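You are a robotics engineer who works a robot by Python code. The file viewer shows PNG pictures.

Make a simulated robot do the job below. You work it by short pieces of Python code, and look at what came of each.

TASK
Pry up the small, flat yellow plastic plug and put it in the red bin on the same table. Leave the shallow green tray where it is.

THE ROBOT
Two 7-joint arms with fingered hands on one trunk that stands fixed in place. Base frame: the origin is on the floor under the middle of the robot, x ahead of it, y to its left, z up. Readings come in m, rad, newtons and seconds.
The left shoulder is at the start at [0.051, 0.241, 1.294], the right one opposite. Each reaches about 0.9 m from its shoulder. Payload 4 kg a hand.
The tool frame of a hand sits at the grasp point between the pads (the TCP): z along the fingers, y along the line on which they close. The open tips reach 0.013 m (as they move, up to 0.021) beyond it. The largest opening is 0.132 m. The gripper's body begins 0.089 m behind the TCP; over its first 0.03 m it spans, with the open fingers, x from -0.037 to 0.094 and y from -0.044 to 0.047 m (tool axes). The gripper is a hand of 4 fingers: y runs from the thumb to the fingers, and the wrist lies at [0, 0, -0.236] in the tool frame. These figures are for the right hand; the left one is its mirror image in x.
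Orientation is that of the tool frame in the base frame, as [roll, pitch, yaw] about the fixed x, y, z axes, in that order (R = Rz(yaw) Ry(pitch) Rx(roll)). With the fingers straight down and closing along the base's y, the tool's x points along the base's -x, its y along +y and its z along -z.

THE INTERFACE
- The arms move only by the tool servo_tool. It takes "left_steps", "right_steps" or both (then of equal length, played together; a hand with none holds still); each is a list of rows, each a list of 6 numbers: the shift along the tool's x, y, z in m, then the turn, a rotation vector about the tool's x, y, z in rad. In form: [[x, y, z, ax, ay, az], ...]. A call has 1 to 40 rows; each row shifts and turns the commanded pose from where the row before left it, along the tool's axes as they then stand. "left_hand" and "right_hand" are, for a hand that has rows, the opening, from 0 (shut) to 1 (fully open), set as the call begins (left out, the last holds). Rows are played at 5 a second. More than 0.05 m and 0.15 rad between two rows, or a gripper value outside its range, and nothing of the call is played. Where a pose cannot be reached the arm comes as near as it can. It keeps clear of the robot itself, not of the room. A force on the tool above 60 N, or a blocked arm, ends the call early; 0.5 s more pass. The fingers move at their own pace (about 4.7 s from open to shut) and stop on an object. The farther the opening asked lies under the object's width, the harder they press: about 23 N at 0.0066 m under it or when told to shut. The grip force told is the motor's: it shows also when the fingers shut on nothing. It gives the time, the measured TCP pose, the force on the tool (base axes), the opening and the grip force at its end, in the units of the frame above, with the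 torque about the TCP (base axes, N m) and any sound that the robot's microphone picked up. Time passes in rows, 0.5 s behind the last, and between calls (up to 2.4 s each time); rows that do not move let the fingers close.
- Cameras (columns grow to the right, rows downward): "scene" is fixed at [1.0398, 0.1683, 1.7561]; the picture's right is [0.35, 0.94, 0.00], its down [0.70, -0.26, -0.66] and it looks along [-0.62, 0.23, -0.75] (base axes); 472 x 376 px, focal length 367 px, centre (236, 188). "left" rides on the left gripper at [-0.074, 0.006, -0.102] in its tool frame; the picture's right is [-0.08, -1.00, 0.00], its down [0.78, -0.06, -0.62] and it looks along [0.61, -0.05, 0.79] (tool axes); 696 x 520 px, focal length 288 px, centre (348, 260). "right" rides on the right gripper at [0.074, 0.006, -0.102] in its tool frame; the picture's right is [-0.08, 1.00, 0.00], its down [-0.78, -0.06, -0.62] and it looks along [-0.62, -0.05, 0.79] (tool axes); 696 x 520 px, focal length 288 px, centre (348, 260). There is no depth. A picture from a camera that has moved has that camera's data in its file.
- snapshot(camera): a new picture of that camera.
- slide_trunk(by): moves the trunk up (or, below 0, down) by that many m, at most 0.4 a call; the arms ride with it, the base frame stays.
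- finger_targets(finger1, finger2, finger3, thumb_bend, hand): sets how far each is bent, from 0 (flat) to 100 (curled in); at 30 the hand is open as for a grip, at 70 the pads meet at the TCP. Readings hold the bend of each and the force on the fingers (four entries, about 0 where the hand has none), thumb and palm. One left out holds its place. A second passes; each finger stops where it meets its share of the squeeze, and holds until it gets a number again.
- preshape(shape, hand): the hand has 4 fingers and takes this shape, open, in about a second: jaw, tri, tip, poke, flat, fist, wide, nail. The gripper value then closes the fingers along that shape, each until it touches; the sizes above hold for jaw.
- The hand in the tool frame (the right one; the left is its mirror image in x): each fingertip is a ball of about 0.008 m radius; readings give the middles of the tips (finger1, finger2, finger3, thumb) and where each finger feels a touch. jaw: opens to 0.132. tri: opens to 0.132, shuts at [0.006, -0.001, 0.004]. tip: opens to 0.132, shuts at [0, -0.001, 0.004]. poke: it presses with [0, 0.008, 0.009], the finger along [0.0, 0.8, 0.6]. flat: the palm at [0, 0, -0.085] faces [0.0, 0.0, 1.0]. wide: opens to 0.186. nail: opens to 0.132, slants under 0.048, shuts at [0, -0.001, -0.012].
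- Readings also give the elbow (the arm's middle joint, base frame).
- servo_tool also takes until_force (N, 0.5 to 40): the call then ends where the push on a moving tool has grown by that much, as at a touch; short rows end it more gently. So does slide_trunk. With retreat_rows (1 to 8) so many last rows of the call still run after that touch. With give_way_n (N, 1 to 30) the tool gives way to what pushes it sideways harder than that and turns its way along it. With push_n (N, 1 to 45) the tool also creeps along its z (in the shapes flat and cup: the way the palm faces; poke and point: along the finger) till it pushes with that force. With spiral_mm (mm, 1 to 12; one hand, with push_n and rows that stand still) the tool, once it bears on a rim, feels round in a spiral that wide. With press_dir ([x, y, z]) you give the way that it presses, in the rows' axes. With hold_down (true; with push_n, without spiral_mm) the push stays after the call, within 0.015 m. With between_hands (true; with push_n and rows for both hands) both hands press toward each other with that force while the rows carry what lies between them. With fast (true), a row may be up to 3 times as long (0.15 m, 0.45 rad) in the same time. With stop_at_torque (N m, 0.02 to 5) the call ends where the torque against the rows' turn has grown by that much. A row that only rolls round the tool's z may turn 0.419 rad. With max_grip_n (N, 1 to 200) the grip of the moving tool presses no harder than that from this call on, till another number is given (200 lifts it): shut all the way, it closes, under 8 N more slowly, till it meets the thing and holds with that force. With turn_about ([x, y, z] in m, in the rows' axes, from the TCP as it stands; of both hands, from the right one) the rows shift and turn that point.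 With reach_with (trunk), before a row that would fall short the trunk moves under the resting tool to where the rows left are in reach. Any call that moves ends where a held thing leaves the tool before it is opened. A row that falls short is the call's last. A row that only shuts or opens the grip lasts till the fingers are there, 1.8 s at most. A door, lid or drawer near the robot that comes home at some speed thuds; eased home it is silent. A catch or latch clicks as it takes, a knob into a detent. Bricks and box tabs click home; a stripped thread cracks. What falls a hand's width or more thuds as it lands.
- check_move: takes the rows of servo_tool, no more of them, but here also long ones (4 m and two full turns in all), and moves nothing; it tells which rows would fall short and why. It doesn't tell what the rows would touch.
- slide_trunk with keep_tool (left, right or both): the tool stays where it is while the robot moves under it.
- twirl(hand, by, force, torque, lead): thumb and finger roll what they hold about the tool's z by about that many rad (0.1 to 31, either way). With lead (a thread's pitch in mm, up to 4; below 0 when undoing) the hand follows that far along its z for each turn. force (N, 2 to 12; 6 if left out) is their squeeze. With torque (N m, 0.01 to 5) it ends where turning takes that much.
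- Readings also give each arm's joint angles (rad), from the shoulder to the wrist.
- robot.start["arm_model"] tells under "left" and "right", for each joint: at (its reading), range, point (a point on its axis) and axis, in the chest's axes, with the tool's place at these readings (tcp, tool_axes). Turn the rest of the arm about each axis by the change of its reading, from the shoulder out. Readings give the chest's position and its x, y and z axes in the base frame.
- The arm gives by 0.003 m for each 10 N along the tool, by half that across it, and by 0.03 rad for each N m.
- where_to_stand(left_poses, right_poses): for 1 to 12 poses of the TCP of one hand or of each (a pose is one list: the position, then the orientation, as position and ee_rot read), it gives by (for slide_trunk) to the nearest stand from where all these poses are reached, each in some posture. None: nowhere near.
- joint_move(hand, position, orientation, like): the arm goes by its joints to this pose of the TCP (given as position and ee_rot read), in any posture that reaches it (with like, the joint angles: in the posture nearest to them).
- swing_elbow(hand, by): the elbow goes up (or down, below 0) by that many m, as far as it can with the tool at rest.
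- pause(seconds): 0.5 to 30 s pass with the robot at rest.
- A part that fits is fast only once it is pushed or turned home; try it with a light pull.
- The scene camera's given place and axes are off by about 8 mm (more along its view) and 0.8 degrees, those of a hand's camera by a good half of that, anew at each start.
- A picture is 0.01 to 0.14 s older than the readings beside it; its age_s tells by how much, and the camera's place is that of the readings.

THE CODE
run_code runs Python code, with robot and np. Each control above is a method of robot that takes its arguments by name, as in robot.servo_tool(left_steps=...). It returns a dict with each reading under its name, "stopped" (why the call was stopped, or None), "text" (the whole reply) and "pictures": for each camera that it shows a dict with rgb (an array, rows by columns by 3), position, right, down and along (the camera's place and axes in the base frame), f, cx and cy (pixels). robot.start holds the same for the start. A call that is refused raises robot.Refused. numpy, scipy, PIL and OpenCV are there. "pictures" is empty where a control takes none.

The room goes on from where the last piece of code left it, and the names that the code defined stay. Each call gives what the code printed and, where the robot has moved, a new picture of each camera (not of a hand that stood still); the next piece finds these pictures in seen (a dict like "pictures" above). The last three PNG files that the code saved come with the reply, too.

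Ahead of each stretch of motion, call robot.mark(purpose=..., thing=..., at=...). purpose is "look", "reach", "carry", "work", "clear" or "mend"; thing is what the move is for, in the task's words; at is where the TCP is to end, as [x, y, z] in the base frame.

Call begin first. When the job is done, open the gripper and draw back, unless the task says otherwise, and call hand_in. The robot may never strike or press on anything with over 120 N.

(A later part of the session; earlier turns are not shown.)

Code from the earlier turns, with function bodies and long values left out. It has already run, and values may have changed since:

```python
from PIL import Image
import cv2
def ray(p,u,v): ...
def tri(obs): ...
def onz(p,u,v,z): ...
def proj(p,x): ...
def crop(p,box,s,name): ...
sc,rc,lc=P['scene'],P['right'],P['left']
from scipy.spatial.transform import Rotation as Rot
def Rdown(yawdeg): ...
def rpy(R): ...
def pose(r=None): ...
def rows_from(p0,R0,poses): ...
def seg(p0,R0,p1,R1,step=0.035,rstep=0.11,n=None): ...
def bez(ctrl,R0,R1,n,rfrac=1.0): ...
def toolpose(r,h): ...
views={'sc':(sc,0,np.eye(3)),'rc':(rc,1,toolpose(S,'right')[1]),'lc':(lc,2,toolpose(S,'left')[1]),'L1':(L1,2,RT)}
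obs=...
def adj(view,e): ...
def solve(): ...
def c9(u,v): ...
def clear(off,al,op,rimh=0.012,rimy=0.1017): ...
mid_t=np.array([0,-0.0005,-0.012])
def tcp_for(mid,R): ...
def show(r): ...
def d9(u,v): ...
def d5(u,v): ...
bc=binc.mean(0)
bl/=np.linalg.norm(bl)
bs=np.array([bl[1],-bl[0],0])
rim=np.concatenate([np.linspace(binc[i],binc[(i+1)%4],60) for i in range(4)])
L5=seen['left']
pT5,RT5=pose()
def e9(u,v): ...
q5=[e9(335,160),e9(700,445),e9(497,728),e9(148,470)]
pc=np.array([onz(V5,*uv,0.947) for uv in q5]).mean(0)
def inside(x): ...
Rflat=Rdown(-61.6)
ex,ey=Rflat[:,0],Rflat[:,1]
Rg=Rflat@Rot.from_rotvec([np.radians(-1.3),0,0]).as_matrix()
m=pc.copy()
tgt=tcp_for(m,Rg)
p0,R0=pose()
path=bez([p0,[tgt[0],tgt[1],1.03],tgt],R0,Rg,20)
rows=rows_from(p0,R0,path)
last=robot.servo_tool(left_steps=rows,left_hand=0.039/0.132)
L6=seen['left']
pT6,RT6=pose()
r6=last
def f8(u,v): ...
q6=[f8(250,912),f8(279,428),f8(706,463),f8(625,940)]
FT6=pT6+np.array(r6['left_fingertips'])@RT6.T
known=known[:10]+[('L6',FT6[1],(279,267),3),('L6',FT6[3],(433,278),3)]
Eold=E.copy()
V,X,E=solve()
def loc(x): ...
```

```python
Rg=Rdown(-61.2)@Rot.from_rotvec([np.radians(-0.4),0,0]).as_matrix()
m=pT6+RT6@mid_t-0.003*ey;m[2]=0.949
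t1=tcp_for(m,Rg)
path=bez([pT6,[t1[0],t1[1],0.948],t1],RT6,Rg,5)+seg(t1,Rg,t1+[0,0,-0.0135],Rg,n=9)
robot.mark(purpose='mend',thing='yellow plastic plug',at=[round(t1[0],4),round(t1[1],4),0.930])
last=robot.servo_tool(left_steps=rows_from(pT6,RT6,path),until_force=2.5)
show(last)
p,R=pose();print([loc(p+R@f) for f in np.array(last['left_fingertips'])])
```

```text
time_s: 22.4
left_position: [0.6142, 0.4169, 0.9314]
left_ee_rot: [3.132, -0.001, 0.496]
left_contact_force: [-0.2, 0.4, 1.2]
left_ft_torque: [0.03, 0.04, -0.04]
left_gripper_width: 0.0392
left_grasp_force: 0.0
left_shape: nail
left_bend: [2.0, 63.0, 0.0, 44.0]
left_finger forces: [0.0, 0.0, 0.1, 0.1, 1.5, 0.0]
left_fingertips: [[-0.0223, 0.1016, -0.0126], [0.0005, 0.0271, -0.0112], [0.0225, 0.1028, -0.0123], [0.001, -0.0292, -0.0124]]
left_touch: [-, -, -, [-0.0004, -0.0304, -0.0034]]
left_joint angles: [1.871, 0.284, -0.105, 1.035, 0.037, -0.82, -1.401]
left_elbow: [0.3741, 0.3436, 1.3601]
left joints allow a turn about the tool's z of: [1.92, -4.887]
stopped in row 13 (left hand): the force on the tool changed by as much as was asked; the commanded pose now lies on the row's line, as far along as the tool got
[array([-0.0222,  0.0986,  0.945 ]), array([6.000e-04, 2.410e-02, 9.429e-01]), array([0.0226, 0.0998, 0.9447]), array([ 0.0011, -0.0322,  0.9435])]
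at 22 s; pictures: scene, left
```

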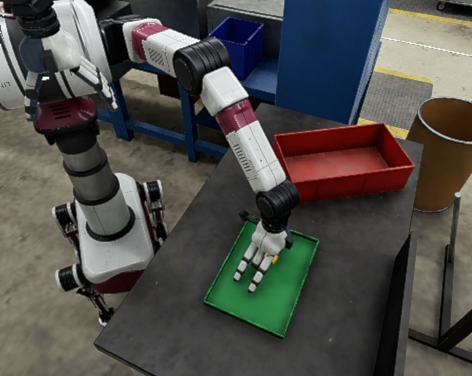

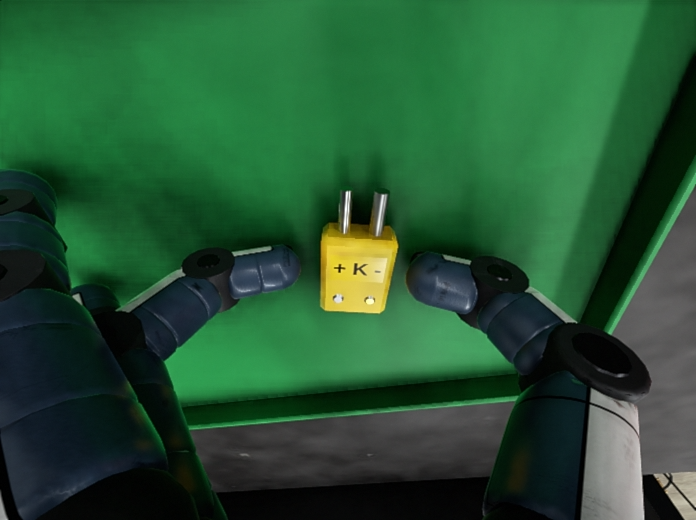

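```python
robot.mark(purpose='mend',thing='yellow plastic plug',at=[0.6142,0.4169,0.930])
last=robot.servo_tool(left_steps=[[0]*6]*2,push_n=3)
show(last)
ff=last['left_finger forces']
if ff[0]<0.3 and ff[2]<0.3:
    last=robot.servo_tool(left_steps=[[0]*6]*7,left_hand=0.0,max_grip_n=5,push_n=3)
    show(last)
p,R=pose();print([loc(p+R@f) for f in np.array(last['left_fingertips'])])
```

```text
time_s: 23.3
left_position: [0.6143, 0.417, 0.9314]
left_ee_rot: [3.139, 0.002, 0.505]
left_contact_force: [0.2, 0.7, 3.2]
left_mean force: [0.08, -0.03, 1.86]
left_ft_torque: [0.02, 0.05, 0.0]
left_gripper_width: 0.0392
left_grasp_force: 0.1
left_shape: nail
left_bend: [2.0, 63.0, 0.0, 45.0]
left_finger forces: [0.0, 0.5, 0.0, 0.1, 2.1, 0.0]
left_fingertips: [[-0.0223, 0.1016, -0.0126], [0.0005, 0.0271, -0.0112], [0.0225, 0.1028, -0.0123], [-0.0006, -0.0289, -0.0123]]
left_touch: [-, [0.0033, 0.0227, -0.0026], -, [0.0006, -0.028, -0.0027]]
left_joint angles: [1.868, 0.278, -0.11, 1.026, 0.037, -0.829, -1.389]
left_elbow: [0.3723, 0.3377, 1.3598]
left joints allow a turn about the tool's z of: [1.92, -4.887]
time_s: 25.6
left_position: [0.6157, 0.4159, 0.9326]
left_ee_rot: [3.121, 0.002, 0.502]
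left_contact_force: [1.5, -2.5, 4.6]
left_mean force: [0.63, -1.38, 3.69]
left_ft_torque: [-0.4, -0.2, -0.01]
left_gripper_width: 0.0202
left_grasp_force: 4.5
left_shape: nail
left_bend: [7.0, 71.0, 7.0, 51.0]
left_finger forces: [2.1, 4.7, 2.2, 0.0, 4.6, 0.0]
left_fingertips: [[-0.0232, 0.0963, -0.006], [-0.0004, 0.0169, -0.011], [0.0236, 0.0956, -0.0072], [-0.0003, -0.0216, -0.0132]]
left_touch: [[-0.0225, 0.0955, -0.0002], [-0.0009, 0.0112, -0.0109], [0.0226, 0.0963, -0.0004], [0.0, -0.0152, -0.0127]]
left_joint angles: [1.871, 0.288, -0.098, 1.03, 0.04, -0.824, -1.4]
left_elbow: [0.3704, 0.3401, 1.3598]
left joints allow a turn about the tool's z of: [1.92, -4.887]
[array([-0.0216,  0.095 ,  0.9406]), array([7.000e-04, 1.540e-02, 9.439e-01]), array([0.0252, 0.094 , 0.9417]), array([ 5.000e-04, -2.320e-02,  9.454e-01])]
at 26 s; pictures: scene, left
```

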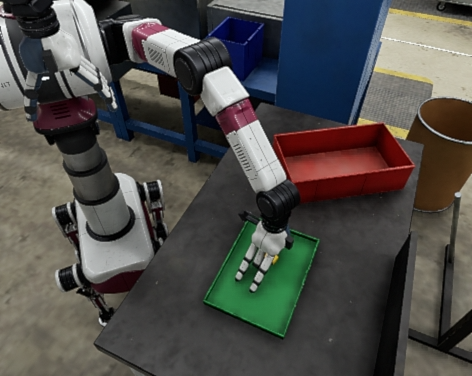

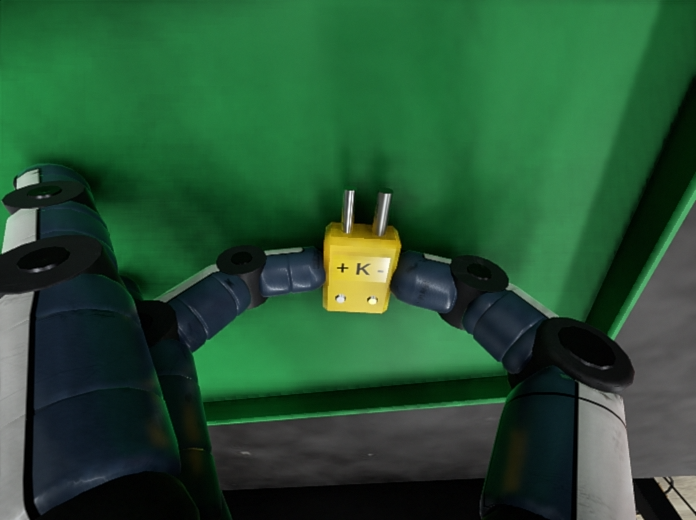

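```python
robot.mark(purpose='mend',thing='yellow plastic plug',at=[0.6150,0.4165,0.932])
last=robot.finger_targets(finger1=0,finger3=0,hand='left')
show(last)
p,R=pose();print([loc(p+R@f) for f in np.array(last['left_fingertips'])])
L7=robot.snapshot(camera='left')['pictures']['left'];crop(L7,(220,180,500,350),5,'a.png')
```

```text
time_s: 26.5
left_position: [0.6142, 0.4174, 0.9302]
left_ee_rot: [3.136, 0.004, 0.502]
left_contact_force: [0.0, -0.6, 1.1]
left_mean force: [0.56, -0.32, 2.92]
left_ft_torque: [-0.02, 0.0, -0.04]
left_gripper_width: 0.1109
left_grasp_force: 5.6
left_shape: fingers
left_bend: [2.0, 71.0, 2.0, 51.0]
left_finger forces: [0.0, 5.0, 0.1, 0.1, 6.1, 0.1]
left_fingertips: [[-0.0226, 0.1023, -0.0103], [-0.0004, 0.0169, -0.011], [0.0222, 0.1025, -0.0112], [-0.0003, -0.0216, -0.0132]]
left_touch: [-, [0.0002, 0.0106, -0.0109], -, [-0.0005, -0.0161, -0.0106]]
left_joint angles: [1.866, 0.281, -0.106, 1.026, 0.037, -0.827, -1.393]
left_elbow: [0.3737, 0.3372, 1.3591]
[array([-0.0216,  0.099 ,  0.9412]), array([1.000e-04, 1.350e-02, 9.413e-01]), array([0.0232, 0.0989, 0.9419]), array([-1.000e-04, -2.500e-02,  9.433e-01])]
at 27 s; pictures: scene, left, a.png
```

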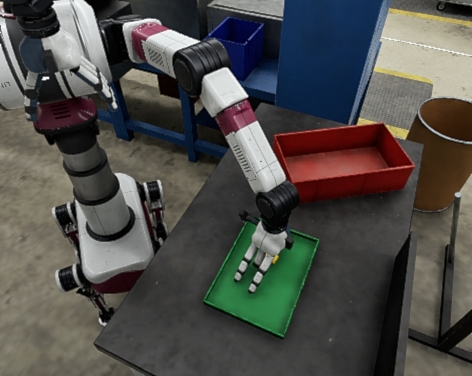

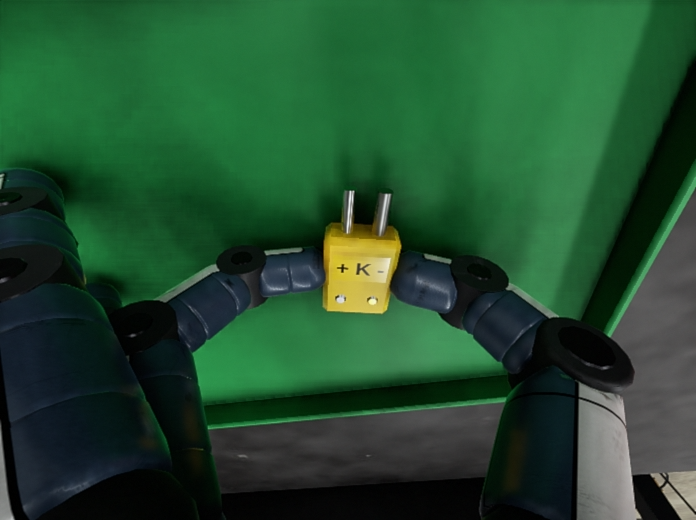

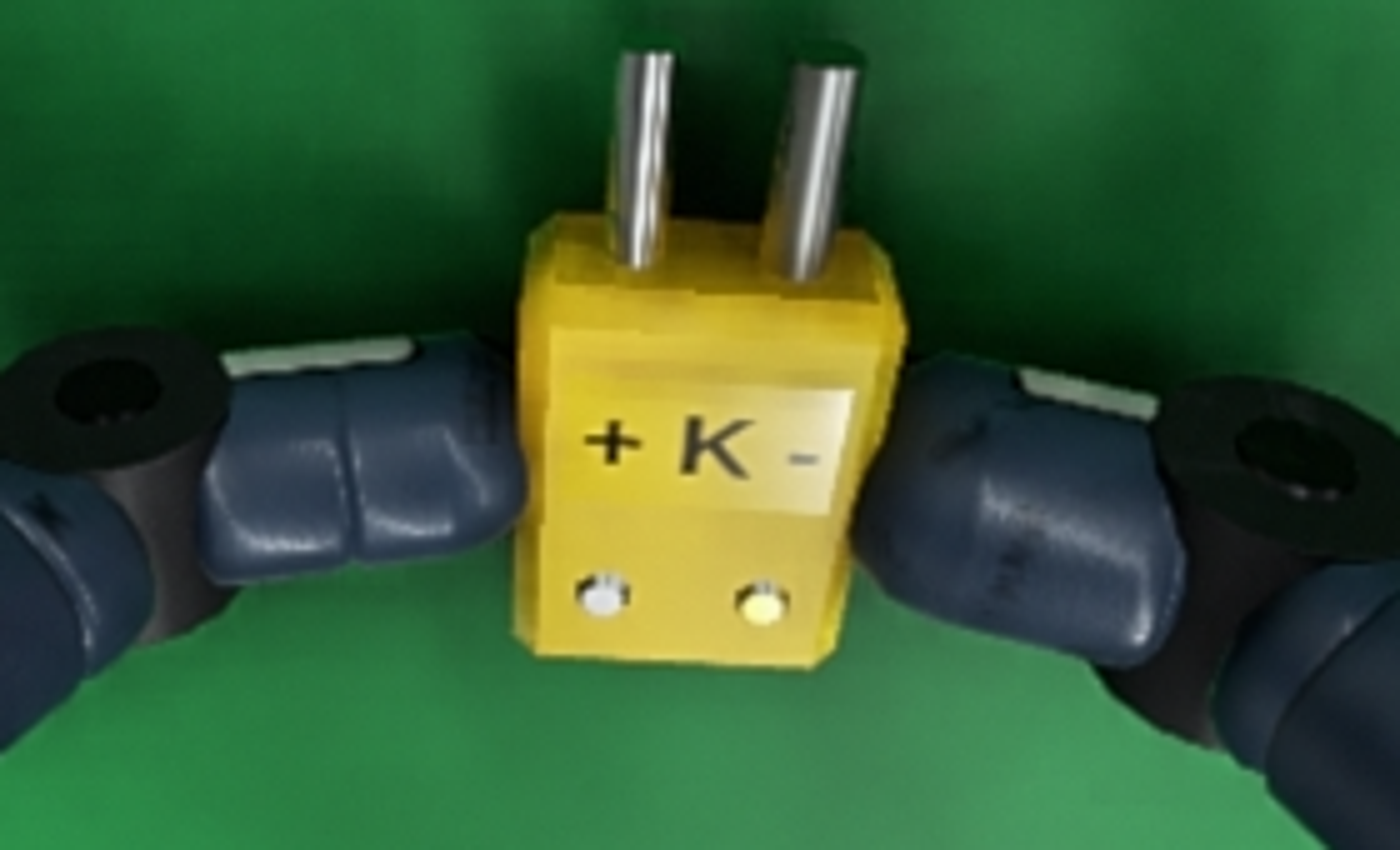

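```python
p0,R0=pose()
up=p0+[0,0,0.036]
robot.mark(purpose='carry',thing='yellow plastic plug',at=up.round(4).tolist())
last=robot.servo_tool(left_steps=rows_from(p0,R0,seg(p0,R0,up,R0,n=6)))
show(last)
L8=robot.snapshot(camera='left')['pictures']['left'];crop(L8,(220,180,500,350),5,'a.png')
```

```text
time_s: 28.2
left_position: [0.6145, 0.4172, 0.9671]
left_ee_rot: [3.138, 0.004, 0.502]
left_contact_force: [0.1, -0.5, -0.4]
left_ft_torque: [-0.02, 0.0, 0.02]
left_gripper_width: 0.1118
left_grasp_force: 4.7
left_shape: fingers
left_bend: [2.0, 71.0, 1.0, 51.0]
left_finger forces: [0.1, 4.6, 0.0, 0.0, 4.7, 0.0]
left_fingertips: [[-0.023, 0.1013, -0.0124], [-0.0004, 0.0169, -0.011], [0.0237, 0.1019, -0.0116], [-0.0003, -0.0216, -0.0132]]
left_touch: [-, [0.0, 0.0114, -0.0111], -, [-0.0003, -0.0152, -0.0129]]
left_joint angles: [1.951, 0.278, -0.122, 1.075, 0.023, -0.859, -1.386]
left_elbow: [0.3706, 0.3409, 1.3882]
left joints allow a turn about the tool's z of: [1.92, -4.887]
at 28 s; pictures: scene, left, a.png
```

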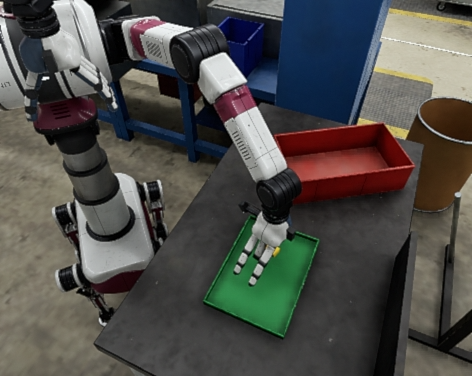

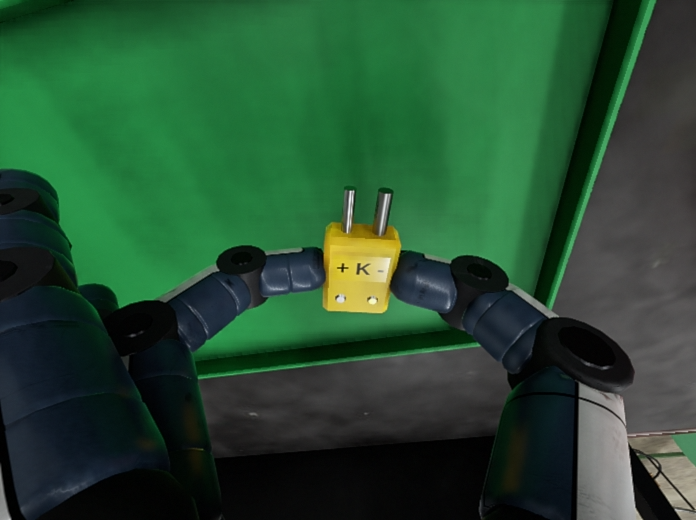

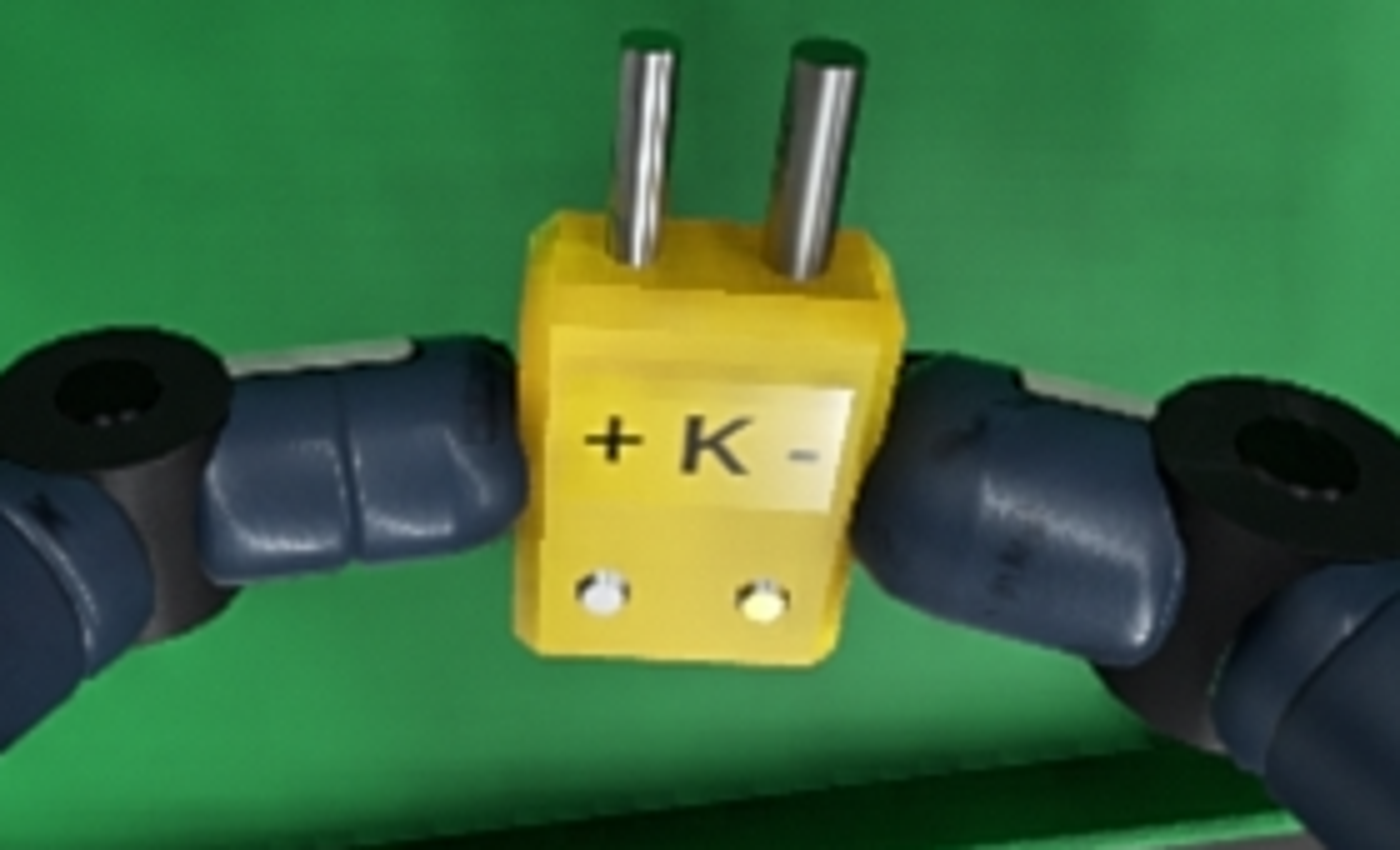

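```python
p0,R0=pose()
Rb=Rdown(-96)@Rot.from_rotvec([np.radians(-2),0,0]).as_matrix()
drop=bc-0.015*bl+0.024*bs;drop[2]=0.955
path=bez([p0,[0.585,0.47,1.10],[drop[0]+0.03,drop[1]-0.06,1.11],[drop[0],drop[1]+0.01,1.125],drop],R0,Rb,30,0.8)
hp=np.array([[x,y,z] for x in(-0.035,0.035) for y,z in[(0,0.003),(0.112,0.0),(-0.04,0),(-0.08,-0.05),(0.06,0.0)]]+[[-0.094,0.03,-0.089],[-0.094,-0.02,-0.089]])
for p,R in path:
    W=p+hp@R.T;d=np.linalg.norm(W[:,None,:2]-rim[None,:,:2],axis=2).min(1);dz=np.maximum(W[:,2]-1.033,0)
    print(p.round(3),np.hypot(d,dz).min().round(3))
print(robot.check_move(left_steps=rows_from(p0,R0,path+[(drop+[0,0,-0.04],Rb)]))['text'])
```

```text
[0.613 0.419 0.973] 0.095
[0.611 0.423 0.98 ] 0.091
[0.609 0.427 0.988] 0.086
[0.605 0.434 0.998] 0.081
[0.6   0.441 1.008] 0.076
[0.595 0.45  1.019] 0.072
[0.588 0.461 1.03 ] 0.07
[0.58  0.473 1.04 ] 0.071
[0.572 0.487 1.05 ] 0.058
[0.563 0.502 1.059] 0.049
[0.553 0.518 1.067] 0.045
[0.542 0.535 1.075] 0.045
[0.531 0.552 1.081] 0.047
[0.52  0.57  1.086] 0.05
[0.509 0.589 1.09 ] 0.055
[0.497 0.608 1.092] 0.061
[0.486 0.626 1.093] 0.061
[0.475 0.645 1.091] 0.057
[0.464 0.662 1.087] 0.051
[0.455 0.679 1.079] 0.044
[0.447 0.692 1.067] 0.038
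[0.441 0.702 1.052] 0.031
[0.437 0.709 1.036] 0.026
[0.435 0.712 1.02 ] 0.028
[0.433 0.714 1.005] 0.03
[0.433 0.715 0.991] 0.031
[0.432 0.715 0.979] 0.031
[0.432 0.715 0.969] 0.031
[0.432 0.714 0.961] 0.031
[0.432 0.714 0.955] 0.029
every row is in reach
left fingertips at the last pose, as now bent (base frame): [[0.399, 0.615, 0.929], [0.43, 0.697, 0.926], [0.445, 0.61, 0.93], [0.435, 0.736, 0.926]]
at 28 s; pictures: scene
```

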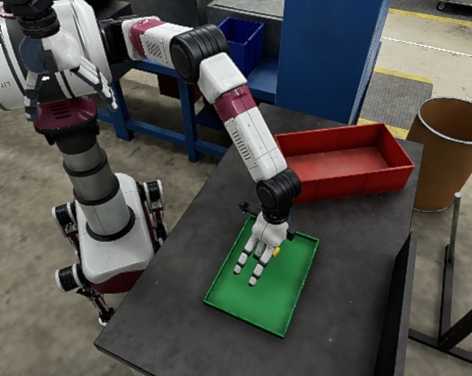

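```python
robot.mark(purpose='carry',thing='yellow plastic plug',at=drop.round(4).tolist())
last=robot.servo_tool(left_steps=rows_from(p0,R0,path))
show(last)
```

```text
time_s: 34.6
left_position: [0.431, 0.7138, 0.9544]
left_ee_rot: [3.11, 0.0, -0.101]
left_contact_force: [-1.6, 0.0, 0.0]
left_ft_torque: [0.0, -0.03, 0.03]
left_gripper_width: 0.1118
left_grasp_force: 4.4
left_shape: fingers
left_bend: [2.0, 71.0, 1.0, 51.0]
left_finger forces: [0.0, 4.5, 0.0, 0.0, 4.7, 0.0]
left_fingertips: [[-0.023, 0.1013, -0.0124], [-0.0004, 0.0169, -0.011], [0.0237, 0.1019, -0.0116], [-0.0003, -0.0216, -0.0132]]
left_touch: [-, [0.0005, 0.0109, -0.0107], -, [0.0004, -0.0149, -0.0135]]
left_joint angles: [2.016, 0.962, -0.108, 0.894, -0.286, -0.979, -2.445]
left_elbow: [0.242, 0.524, 1.3479]
left joints allow a turn about the tool's z of: [0.698, -5.934]
at 35 s; pictures: scene, left
```

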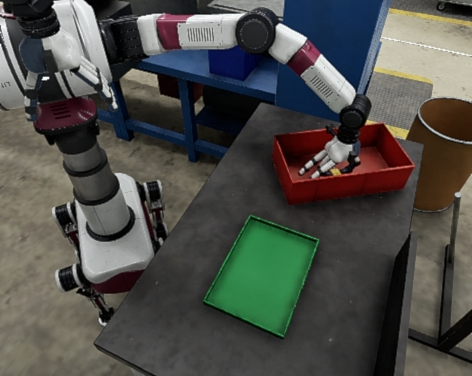

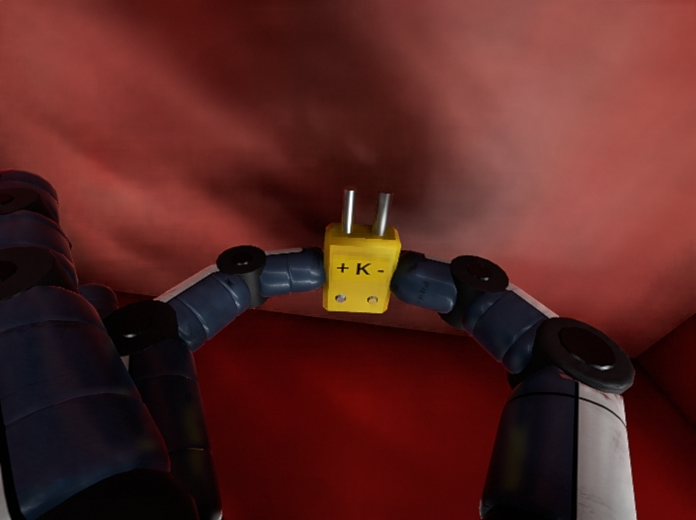

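```python
p0,R0=pose()
pth=seg(p0,R0,p0+[0,0,-0.016],R0,n=4)+seg(p0+[0,0,-0.016],R0,p0+[0,0,-0.032],R0,n=8)
robot.mark(purpose='carry',thing='yellow plastic plug',at=[0.431,0.714,0.931])
last=robot.servo_tool(left_steps=rows_from(p0,R0,pth),until_force=2.0)
show(last)
```

```text
time_s: 37.0
left_position: [0.4317, 0.7145, 0.9307]
left_ee_rot: [3.11, 0.0, -0.101]
left_contact_force: [0.5, 0.0, 0.3]
left_ft_torque: [0.0, -0.07, -0.03]
left_gripper_width: 0.1117
left_grasp_force: 5.0
left_shape: fingers
left_bend: [2.0, 71.0, 1.0, 51.0]
left_finger forces: [0.1, 4.7, 0.0, 0.1, 5.2, 0.0]
left_fingertips: [[-0.023, 0.1013, -0.0124], [-0.0004, 0.0169, -0.011], [0.0237, 0.1019, -0.0116], [-0.0003, -0.0216, -0.0132]]
left_touch: [-, [-0.0002, 0.0108, -0.0115], -, [-0.0008, -0.0152, -0.0123]]
left_joint angles: [1.916, 0.965, -0.051, 0.848, -0.26, -0.962, -2.463]
left_elbow: [0.2431, 0.5209, 1.3296]
left joints allow a turn about the tool's z of: [0.698, -5.934]
stopped in row 10 (left hand): the force on the tool changed by as much as was asked; the commanded pose now lies on the row's line, as far along as the tool got
at 37 s; pictures: scene, left
```

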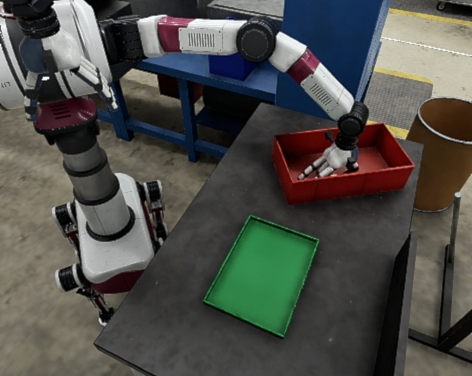

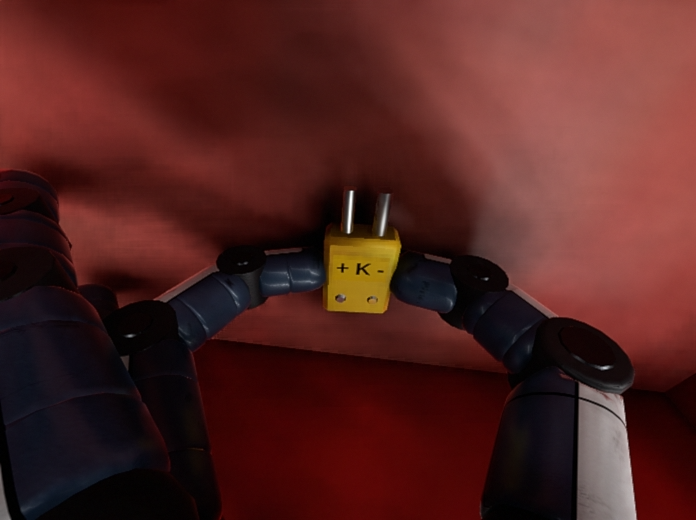

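```python
p0,R0=pose()
robot.mark(purpose='clear',thing='yellow plastic plug',at=(p0+[0,0,0.005]).round(4).tolist())
pth=[(p0+[0,0,h],R0) for h in (0.0003,0.0008,0.002,0.005)]
last=robot.servo_tool(left_steps=rows_from(p0,R0,pth),left_hand=0.044/0.132)
show(last)
```

```text
time_s: 39.0
left_position: [0.4318, 0.7134, 0.9344]
left_ee_rot: [3.11, 0.0, -0.101]
left_contact_force: [-0.4, 0.8, -0.7]
left_ft_torque: [0.01, 0.02, 0.03]
left_gripper_width: 0.0466
left_grasp_force: 0.0
left_shape: nail
left_bend: [2.0, 60.0, 2.0, 42.0]
left_finger forces: [0.0, 0.0, 0.0, 0.1, 0.1, 0.1]
left_fingertips: [[-0.023, 0.1017, -0.0104], [-0.0002, 0.0302, -0.0113], [0.0233, 0.1005, -0.0108], [-0.0003, -0.0332, -0.0118]]
left_joint angles: [1.943, 0.965, -0.065, 0.866, -0.269, -0.962, -2.457]
left_elbow: [0.2414, 0.5261, 1.3334]
left joints allow a turn about the tool's z of: [0.698, -5.934]
at 39 s; pictures: scene, left
```

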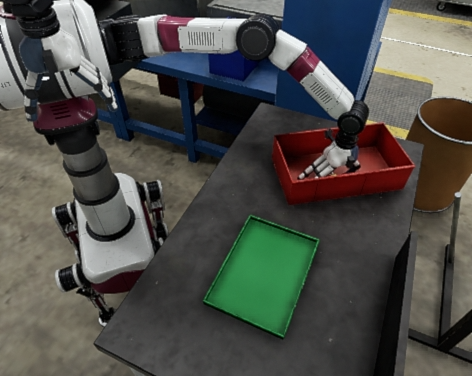

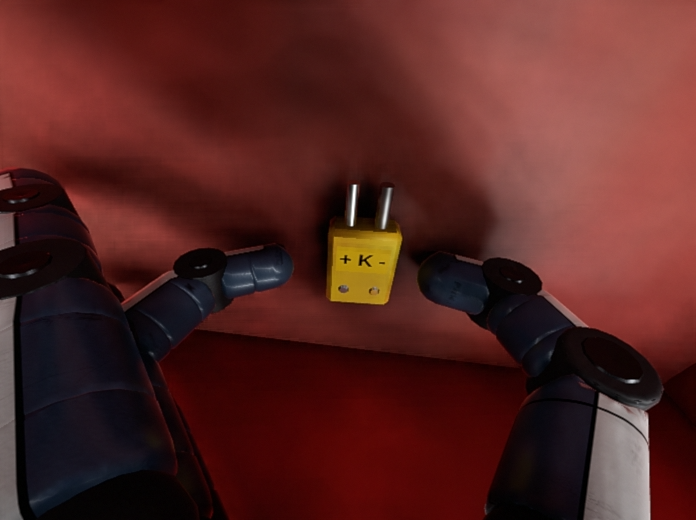

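```python
p0,R0=pose()
end=np.array([0.425,0.68,1.17])
pth=bez([p0,p0+[0,0,0.12],p0+[0,0,0.18],end],R0,R0,12)
rows=rows_from(p0,R0,pth)
print(robot.check_move(left_steps=rows)['text'])
robot.mark(purpose='clear',thing='red bin',at=end.tolist())
last=robot.servo_tool(left_steps=rows,left_hand=1.0)
show(last)
SE=robot.snapshot(camera='scene')['pictures']['scene']
a=np.hstack([sc['rgb'][100:350,190:430],SE['rgb'][100:350,190:430]])
Image.fromarray(a).resize((1440,750),Image.BICUBIC).save('a.png')
def trayc(p):
    h=cv2.cvtColor(p['rgb'],cv2.COLOR_RGB2HSV);m=((h[...,0]>50)&(h[...,0]<85)&(h[...,1]>100)&(h[...,2]>35)).astype(np.uint8);m[:205]=0;m[:,:190]=0;m[:,335:]=0
    c=max(cv2.findContours(m,cv2.RETR_EXTERNAL,cv2.CHAIN_APPROX_NONE)[0],key=len)[:,0]
    return cv2.minAreaRect(np.array([onz(V['sc'],u,v,0.945)[:2]*1000 for u,v in c],np.float32))
print(trayc(sc),trayc(SE))
```

```text
every row is in reach
left fingertips at the last pose, as now bent (base frame): [[0.391, 0.583, 1.185], [0.422, 0.651, 1.183], [0.437, 0.578, 1.186], [0.428, 0.714, 1.182]]
time_s: 41.7
left_position: [0.4254, 0.6802, 1.1717]
left_ee_rot: [3.112, -0.004, -0.1]
left_contact_force: [-0.5, -0.2, -0.1]
left_ft_torque: [0.01, -0.02, -0.01]
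left_gripper_width: 0.1316
left_grasp_force: 0.1
left_shape: nail
left_bend: [2.0, 30.0, 2.0, 30.0]
left_finger forces: [0.0, 0.1, 0.1, 0.0, 0.0, 0.1]
left_fingertips: [[-0.023, 0.1017, -0.0104], [0.0002, 0.0736, 0.0061], [0.0233, 0.1005, -0.0108], [-0.0003, -0.0766, 0.0035]]
left_joint angles: [2.649, 0.784, -0.414, 1.105, -0.387, -1.251, -2.332]
left_elbow: [0.1871, 0.4934, 1.4886]
left joints allow a turn about the tool's z of: [0.873, -6.109]
((648.7487182617188, 397.1160888671875), (206.91653442382812, 283.8775939941406), 44.768165588378906) ((642.2054443359375, 391.1754150390625), (207.0869903564453, 282.9708251953125), 44.37518310546875)
at 42 s; pictures: scene, left, a.png
```

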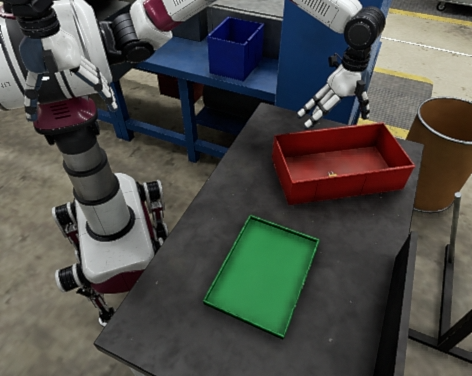

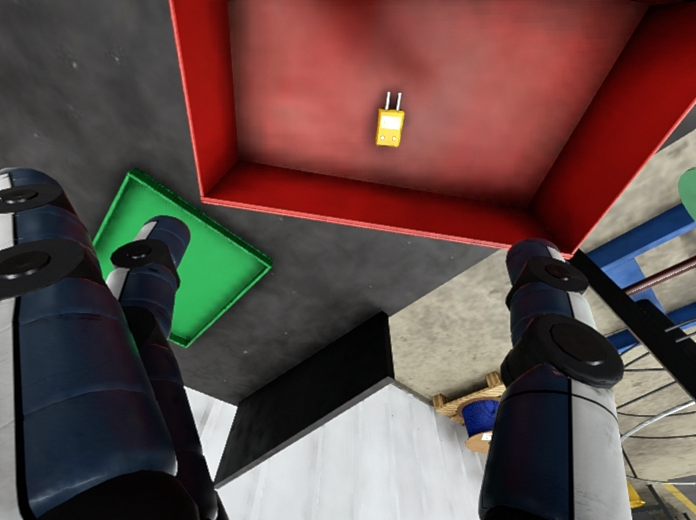

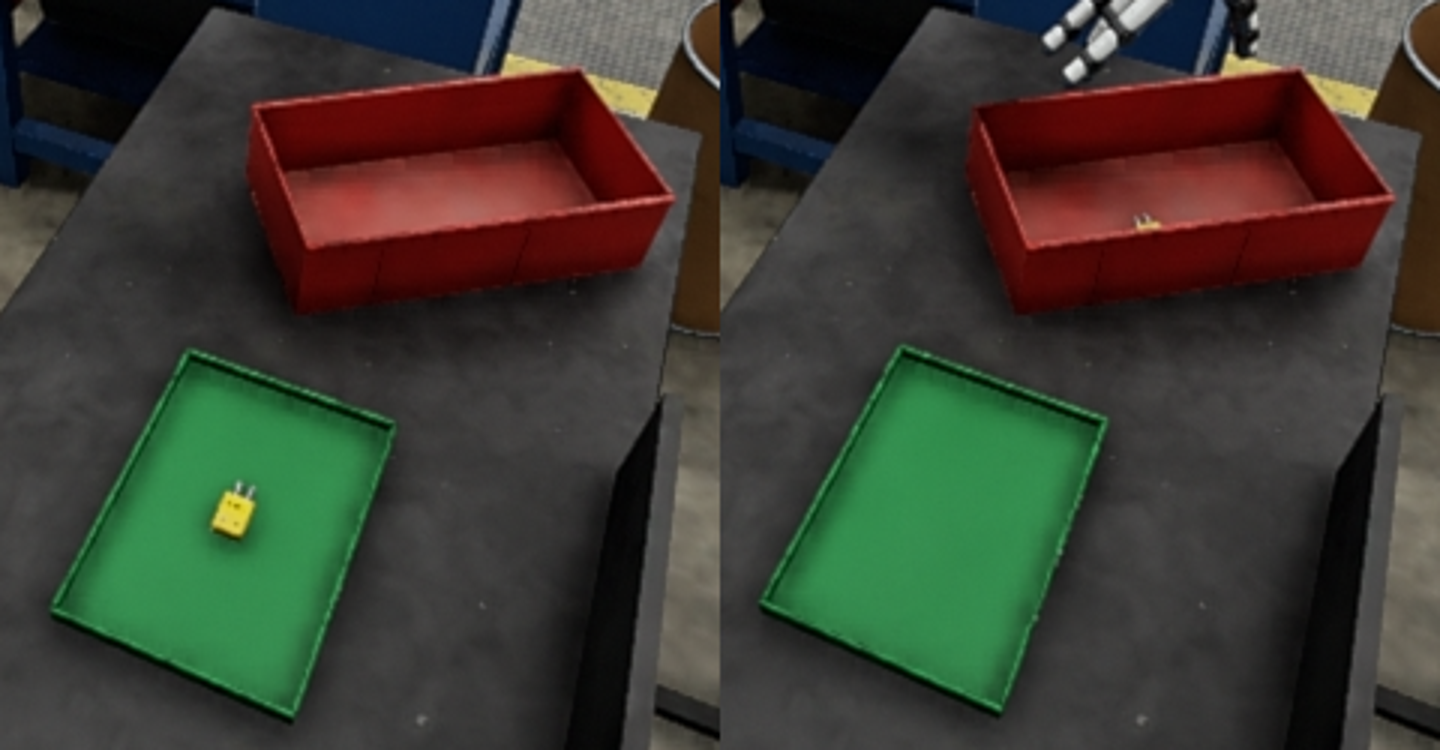

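Request:
hand_in()

```text
Handed in.
```

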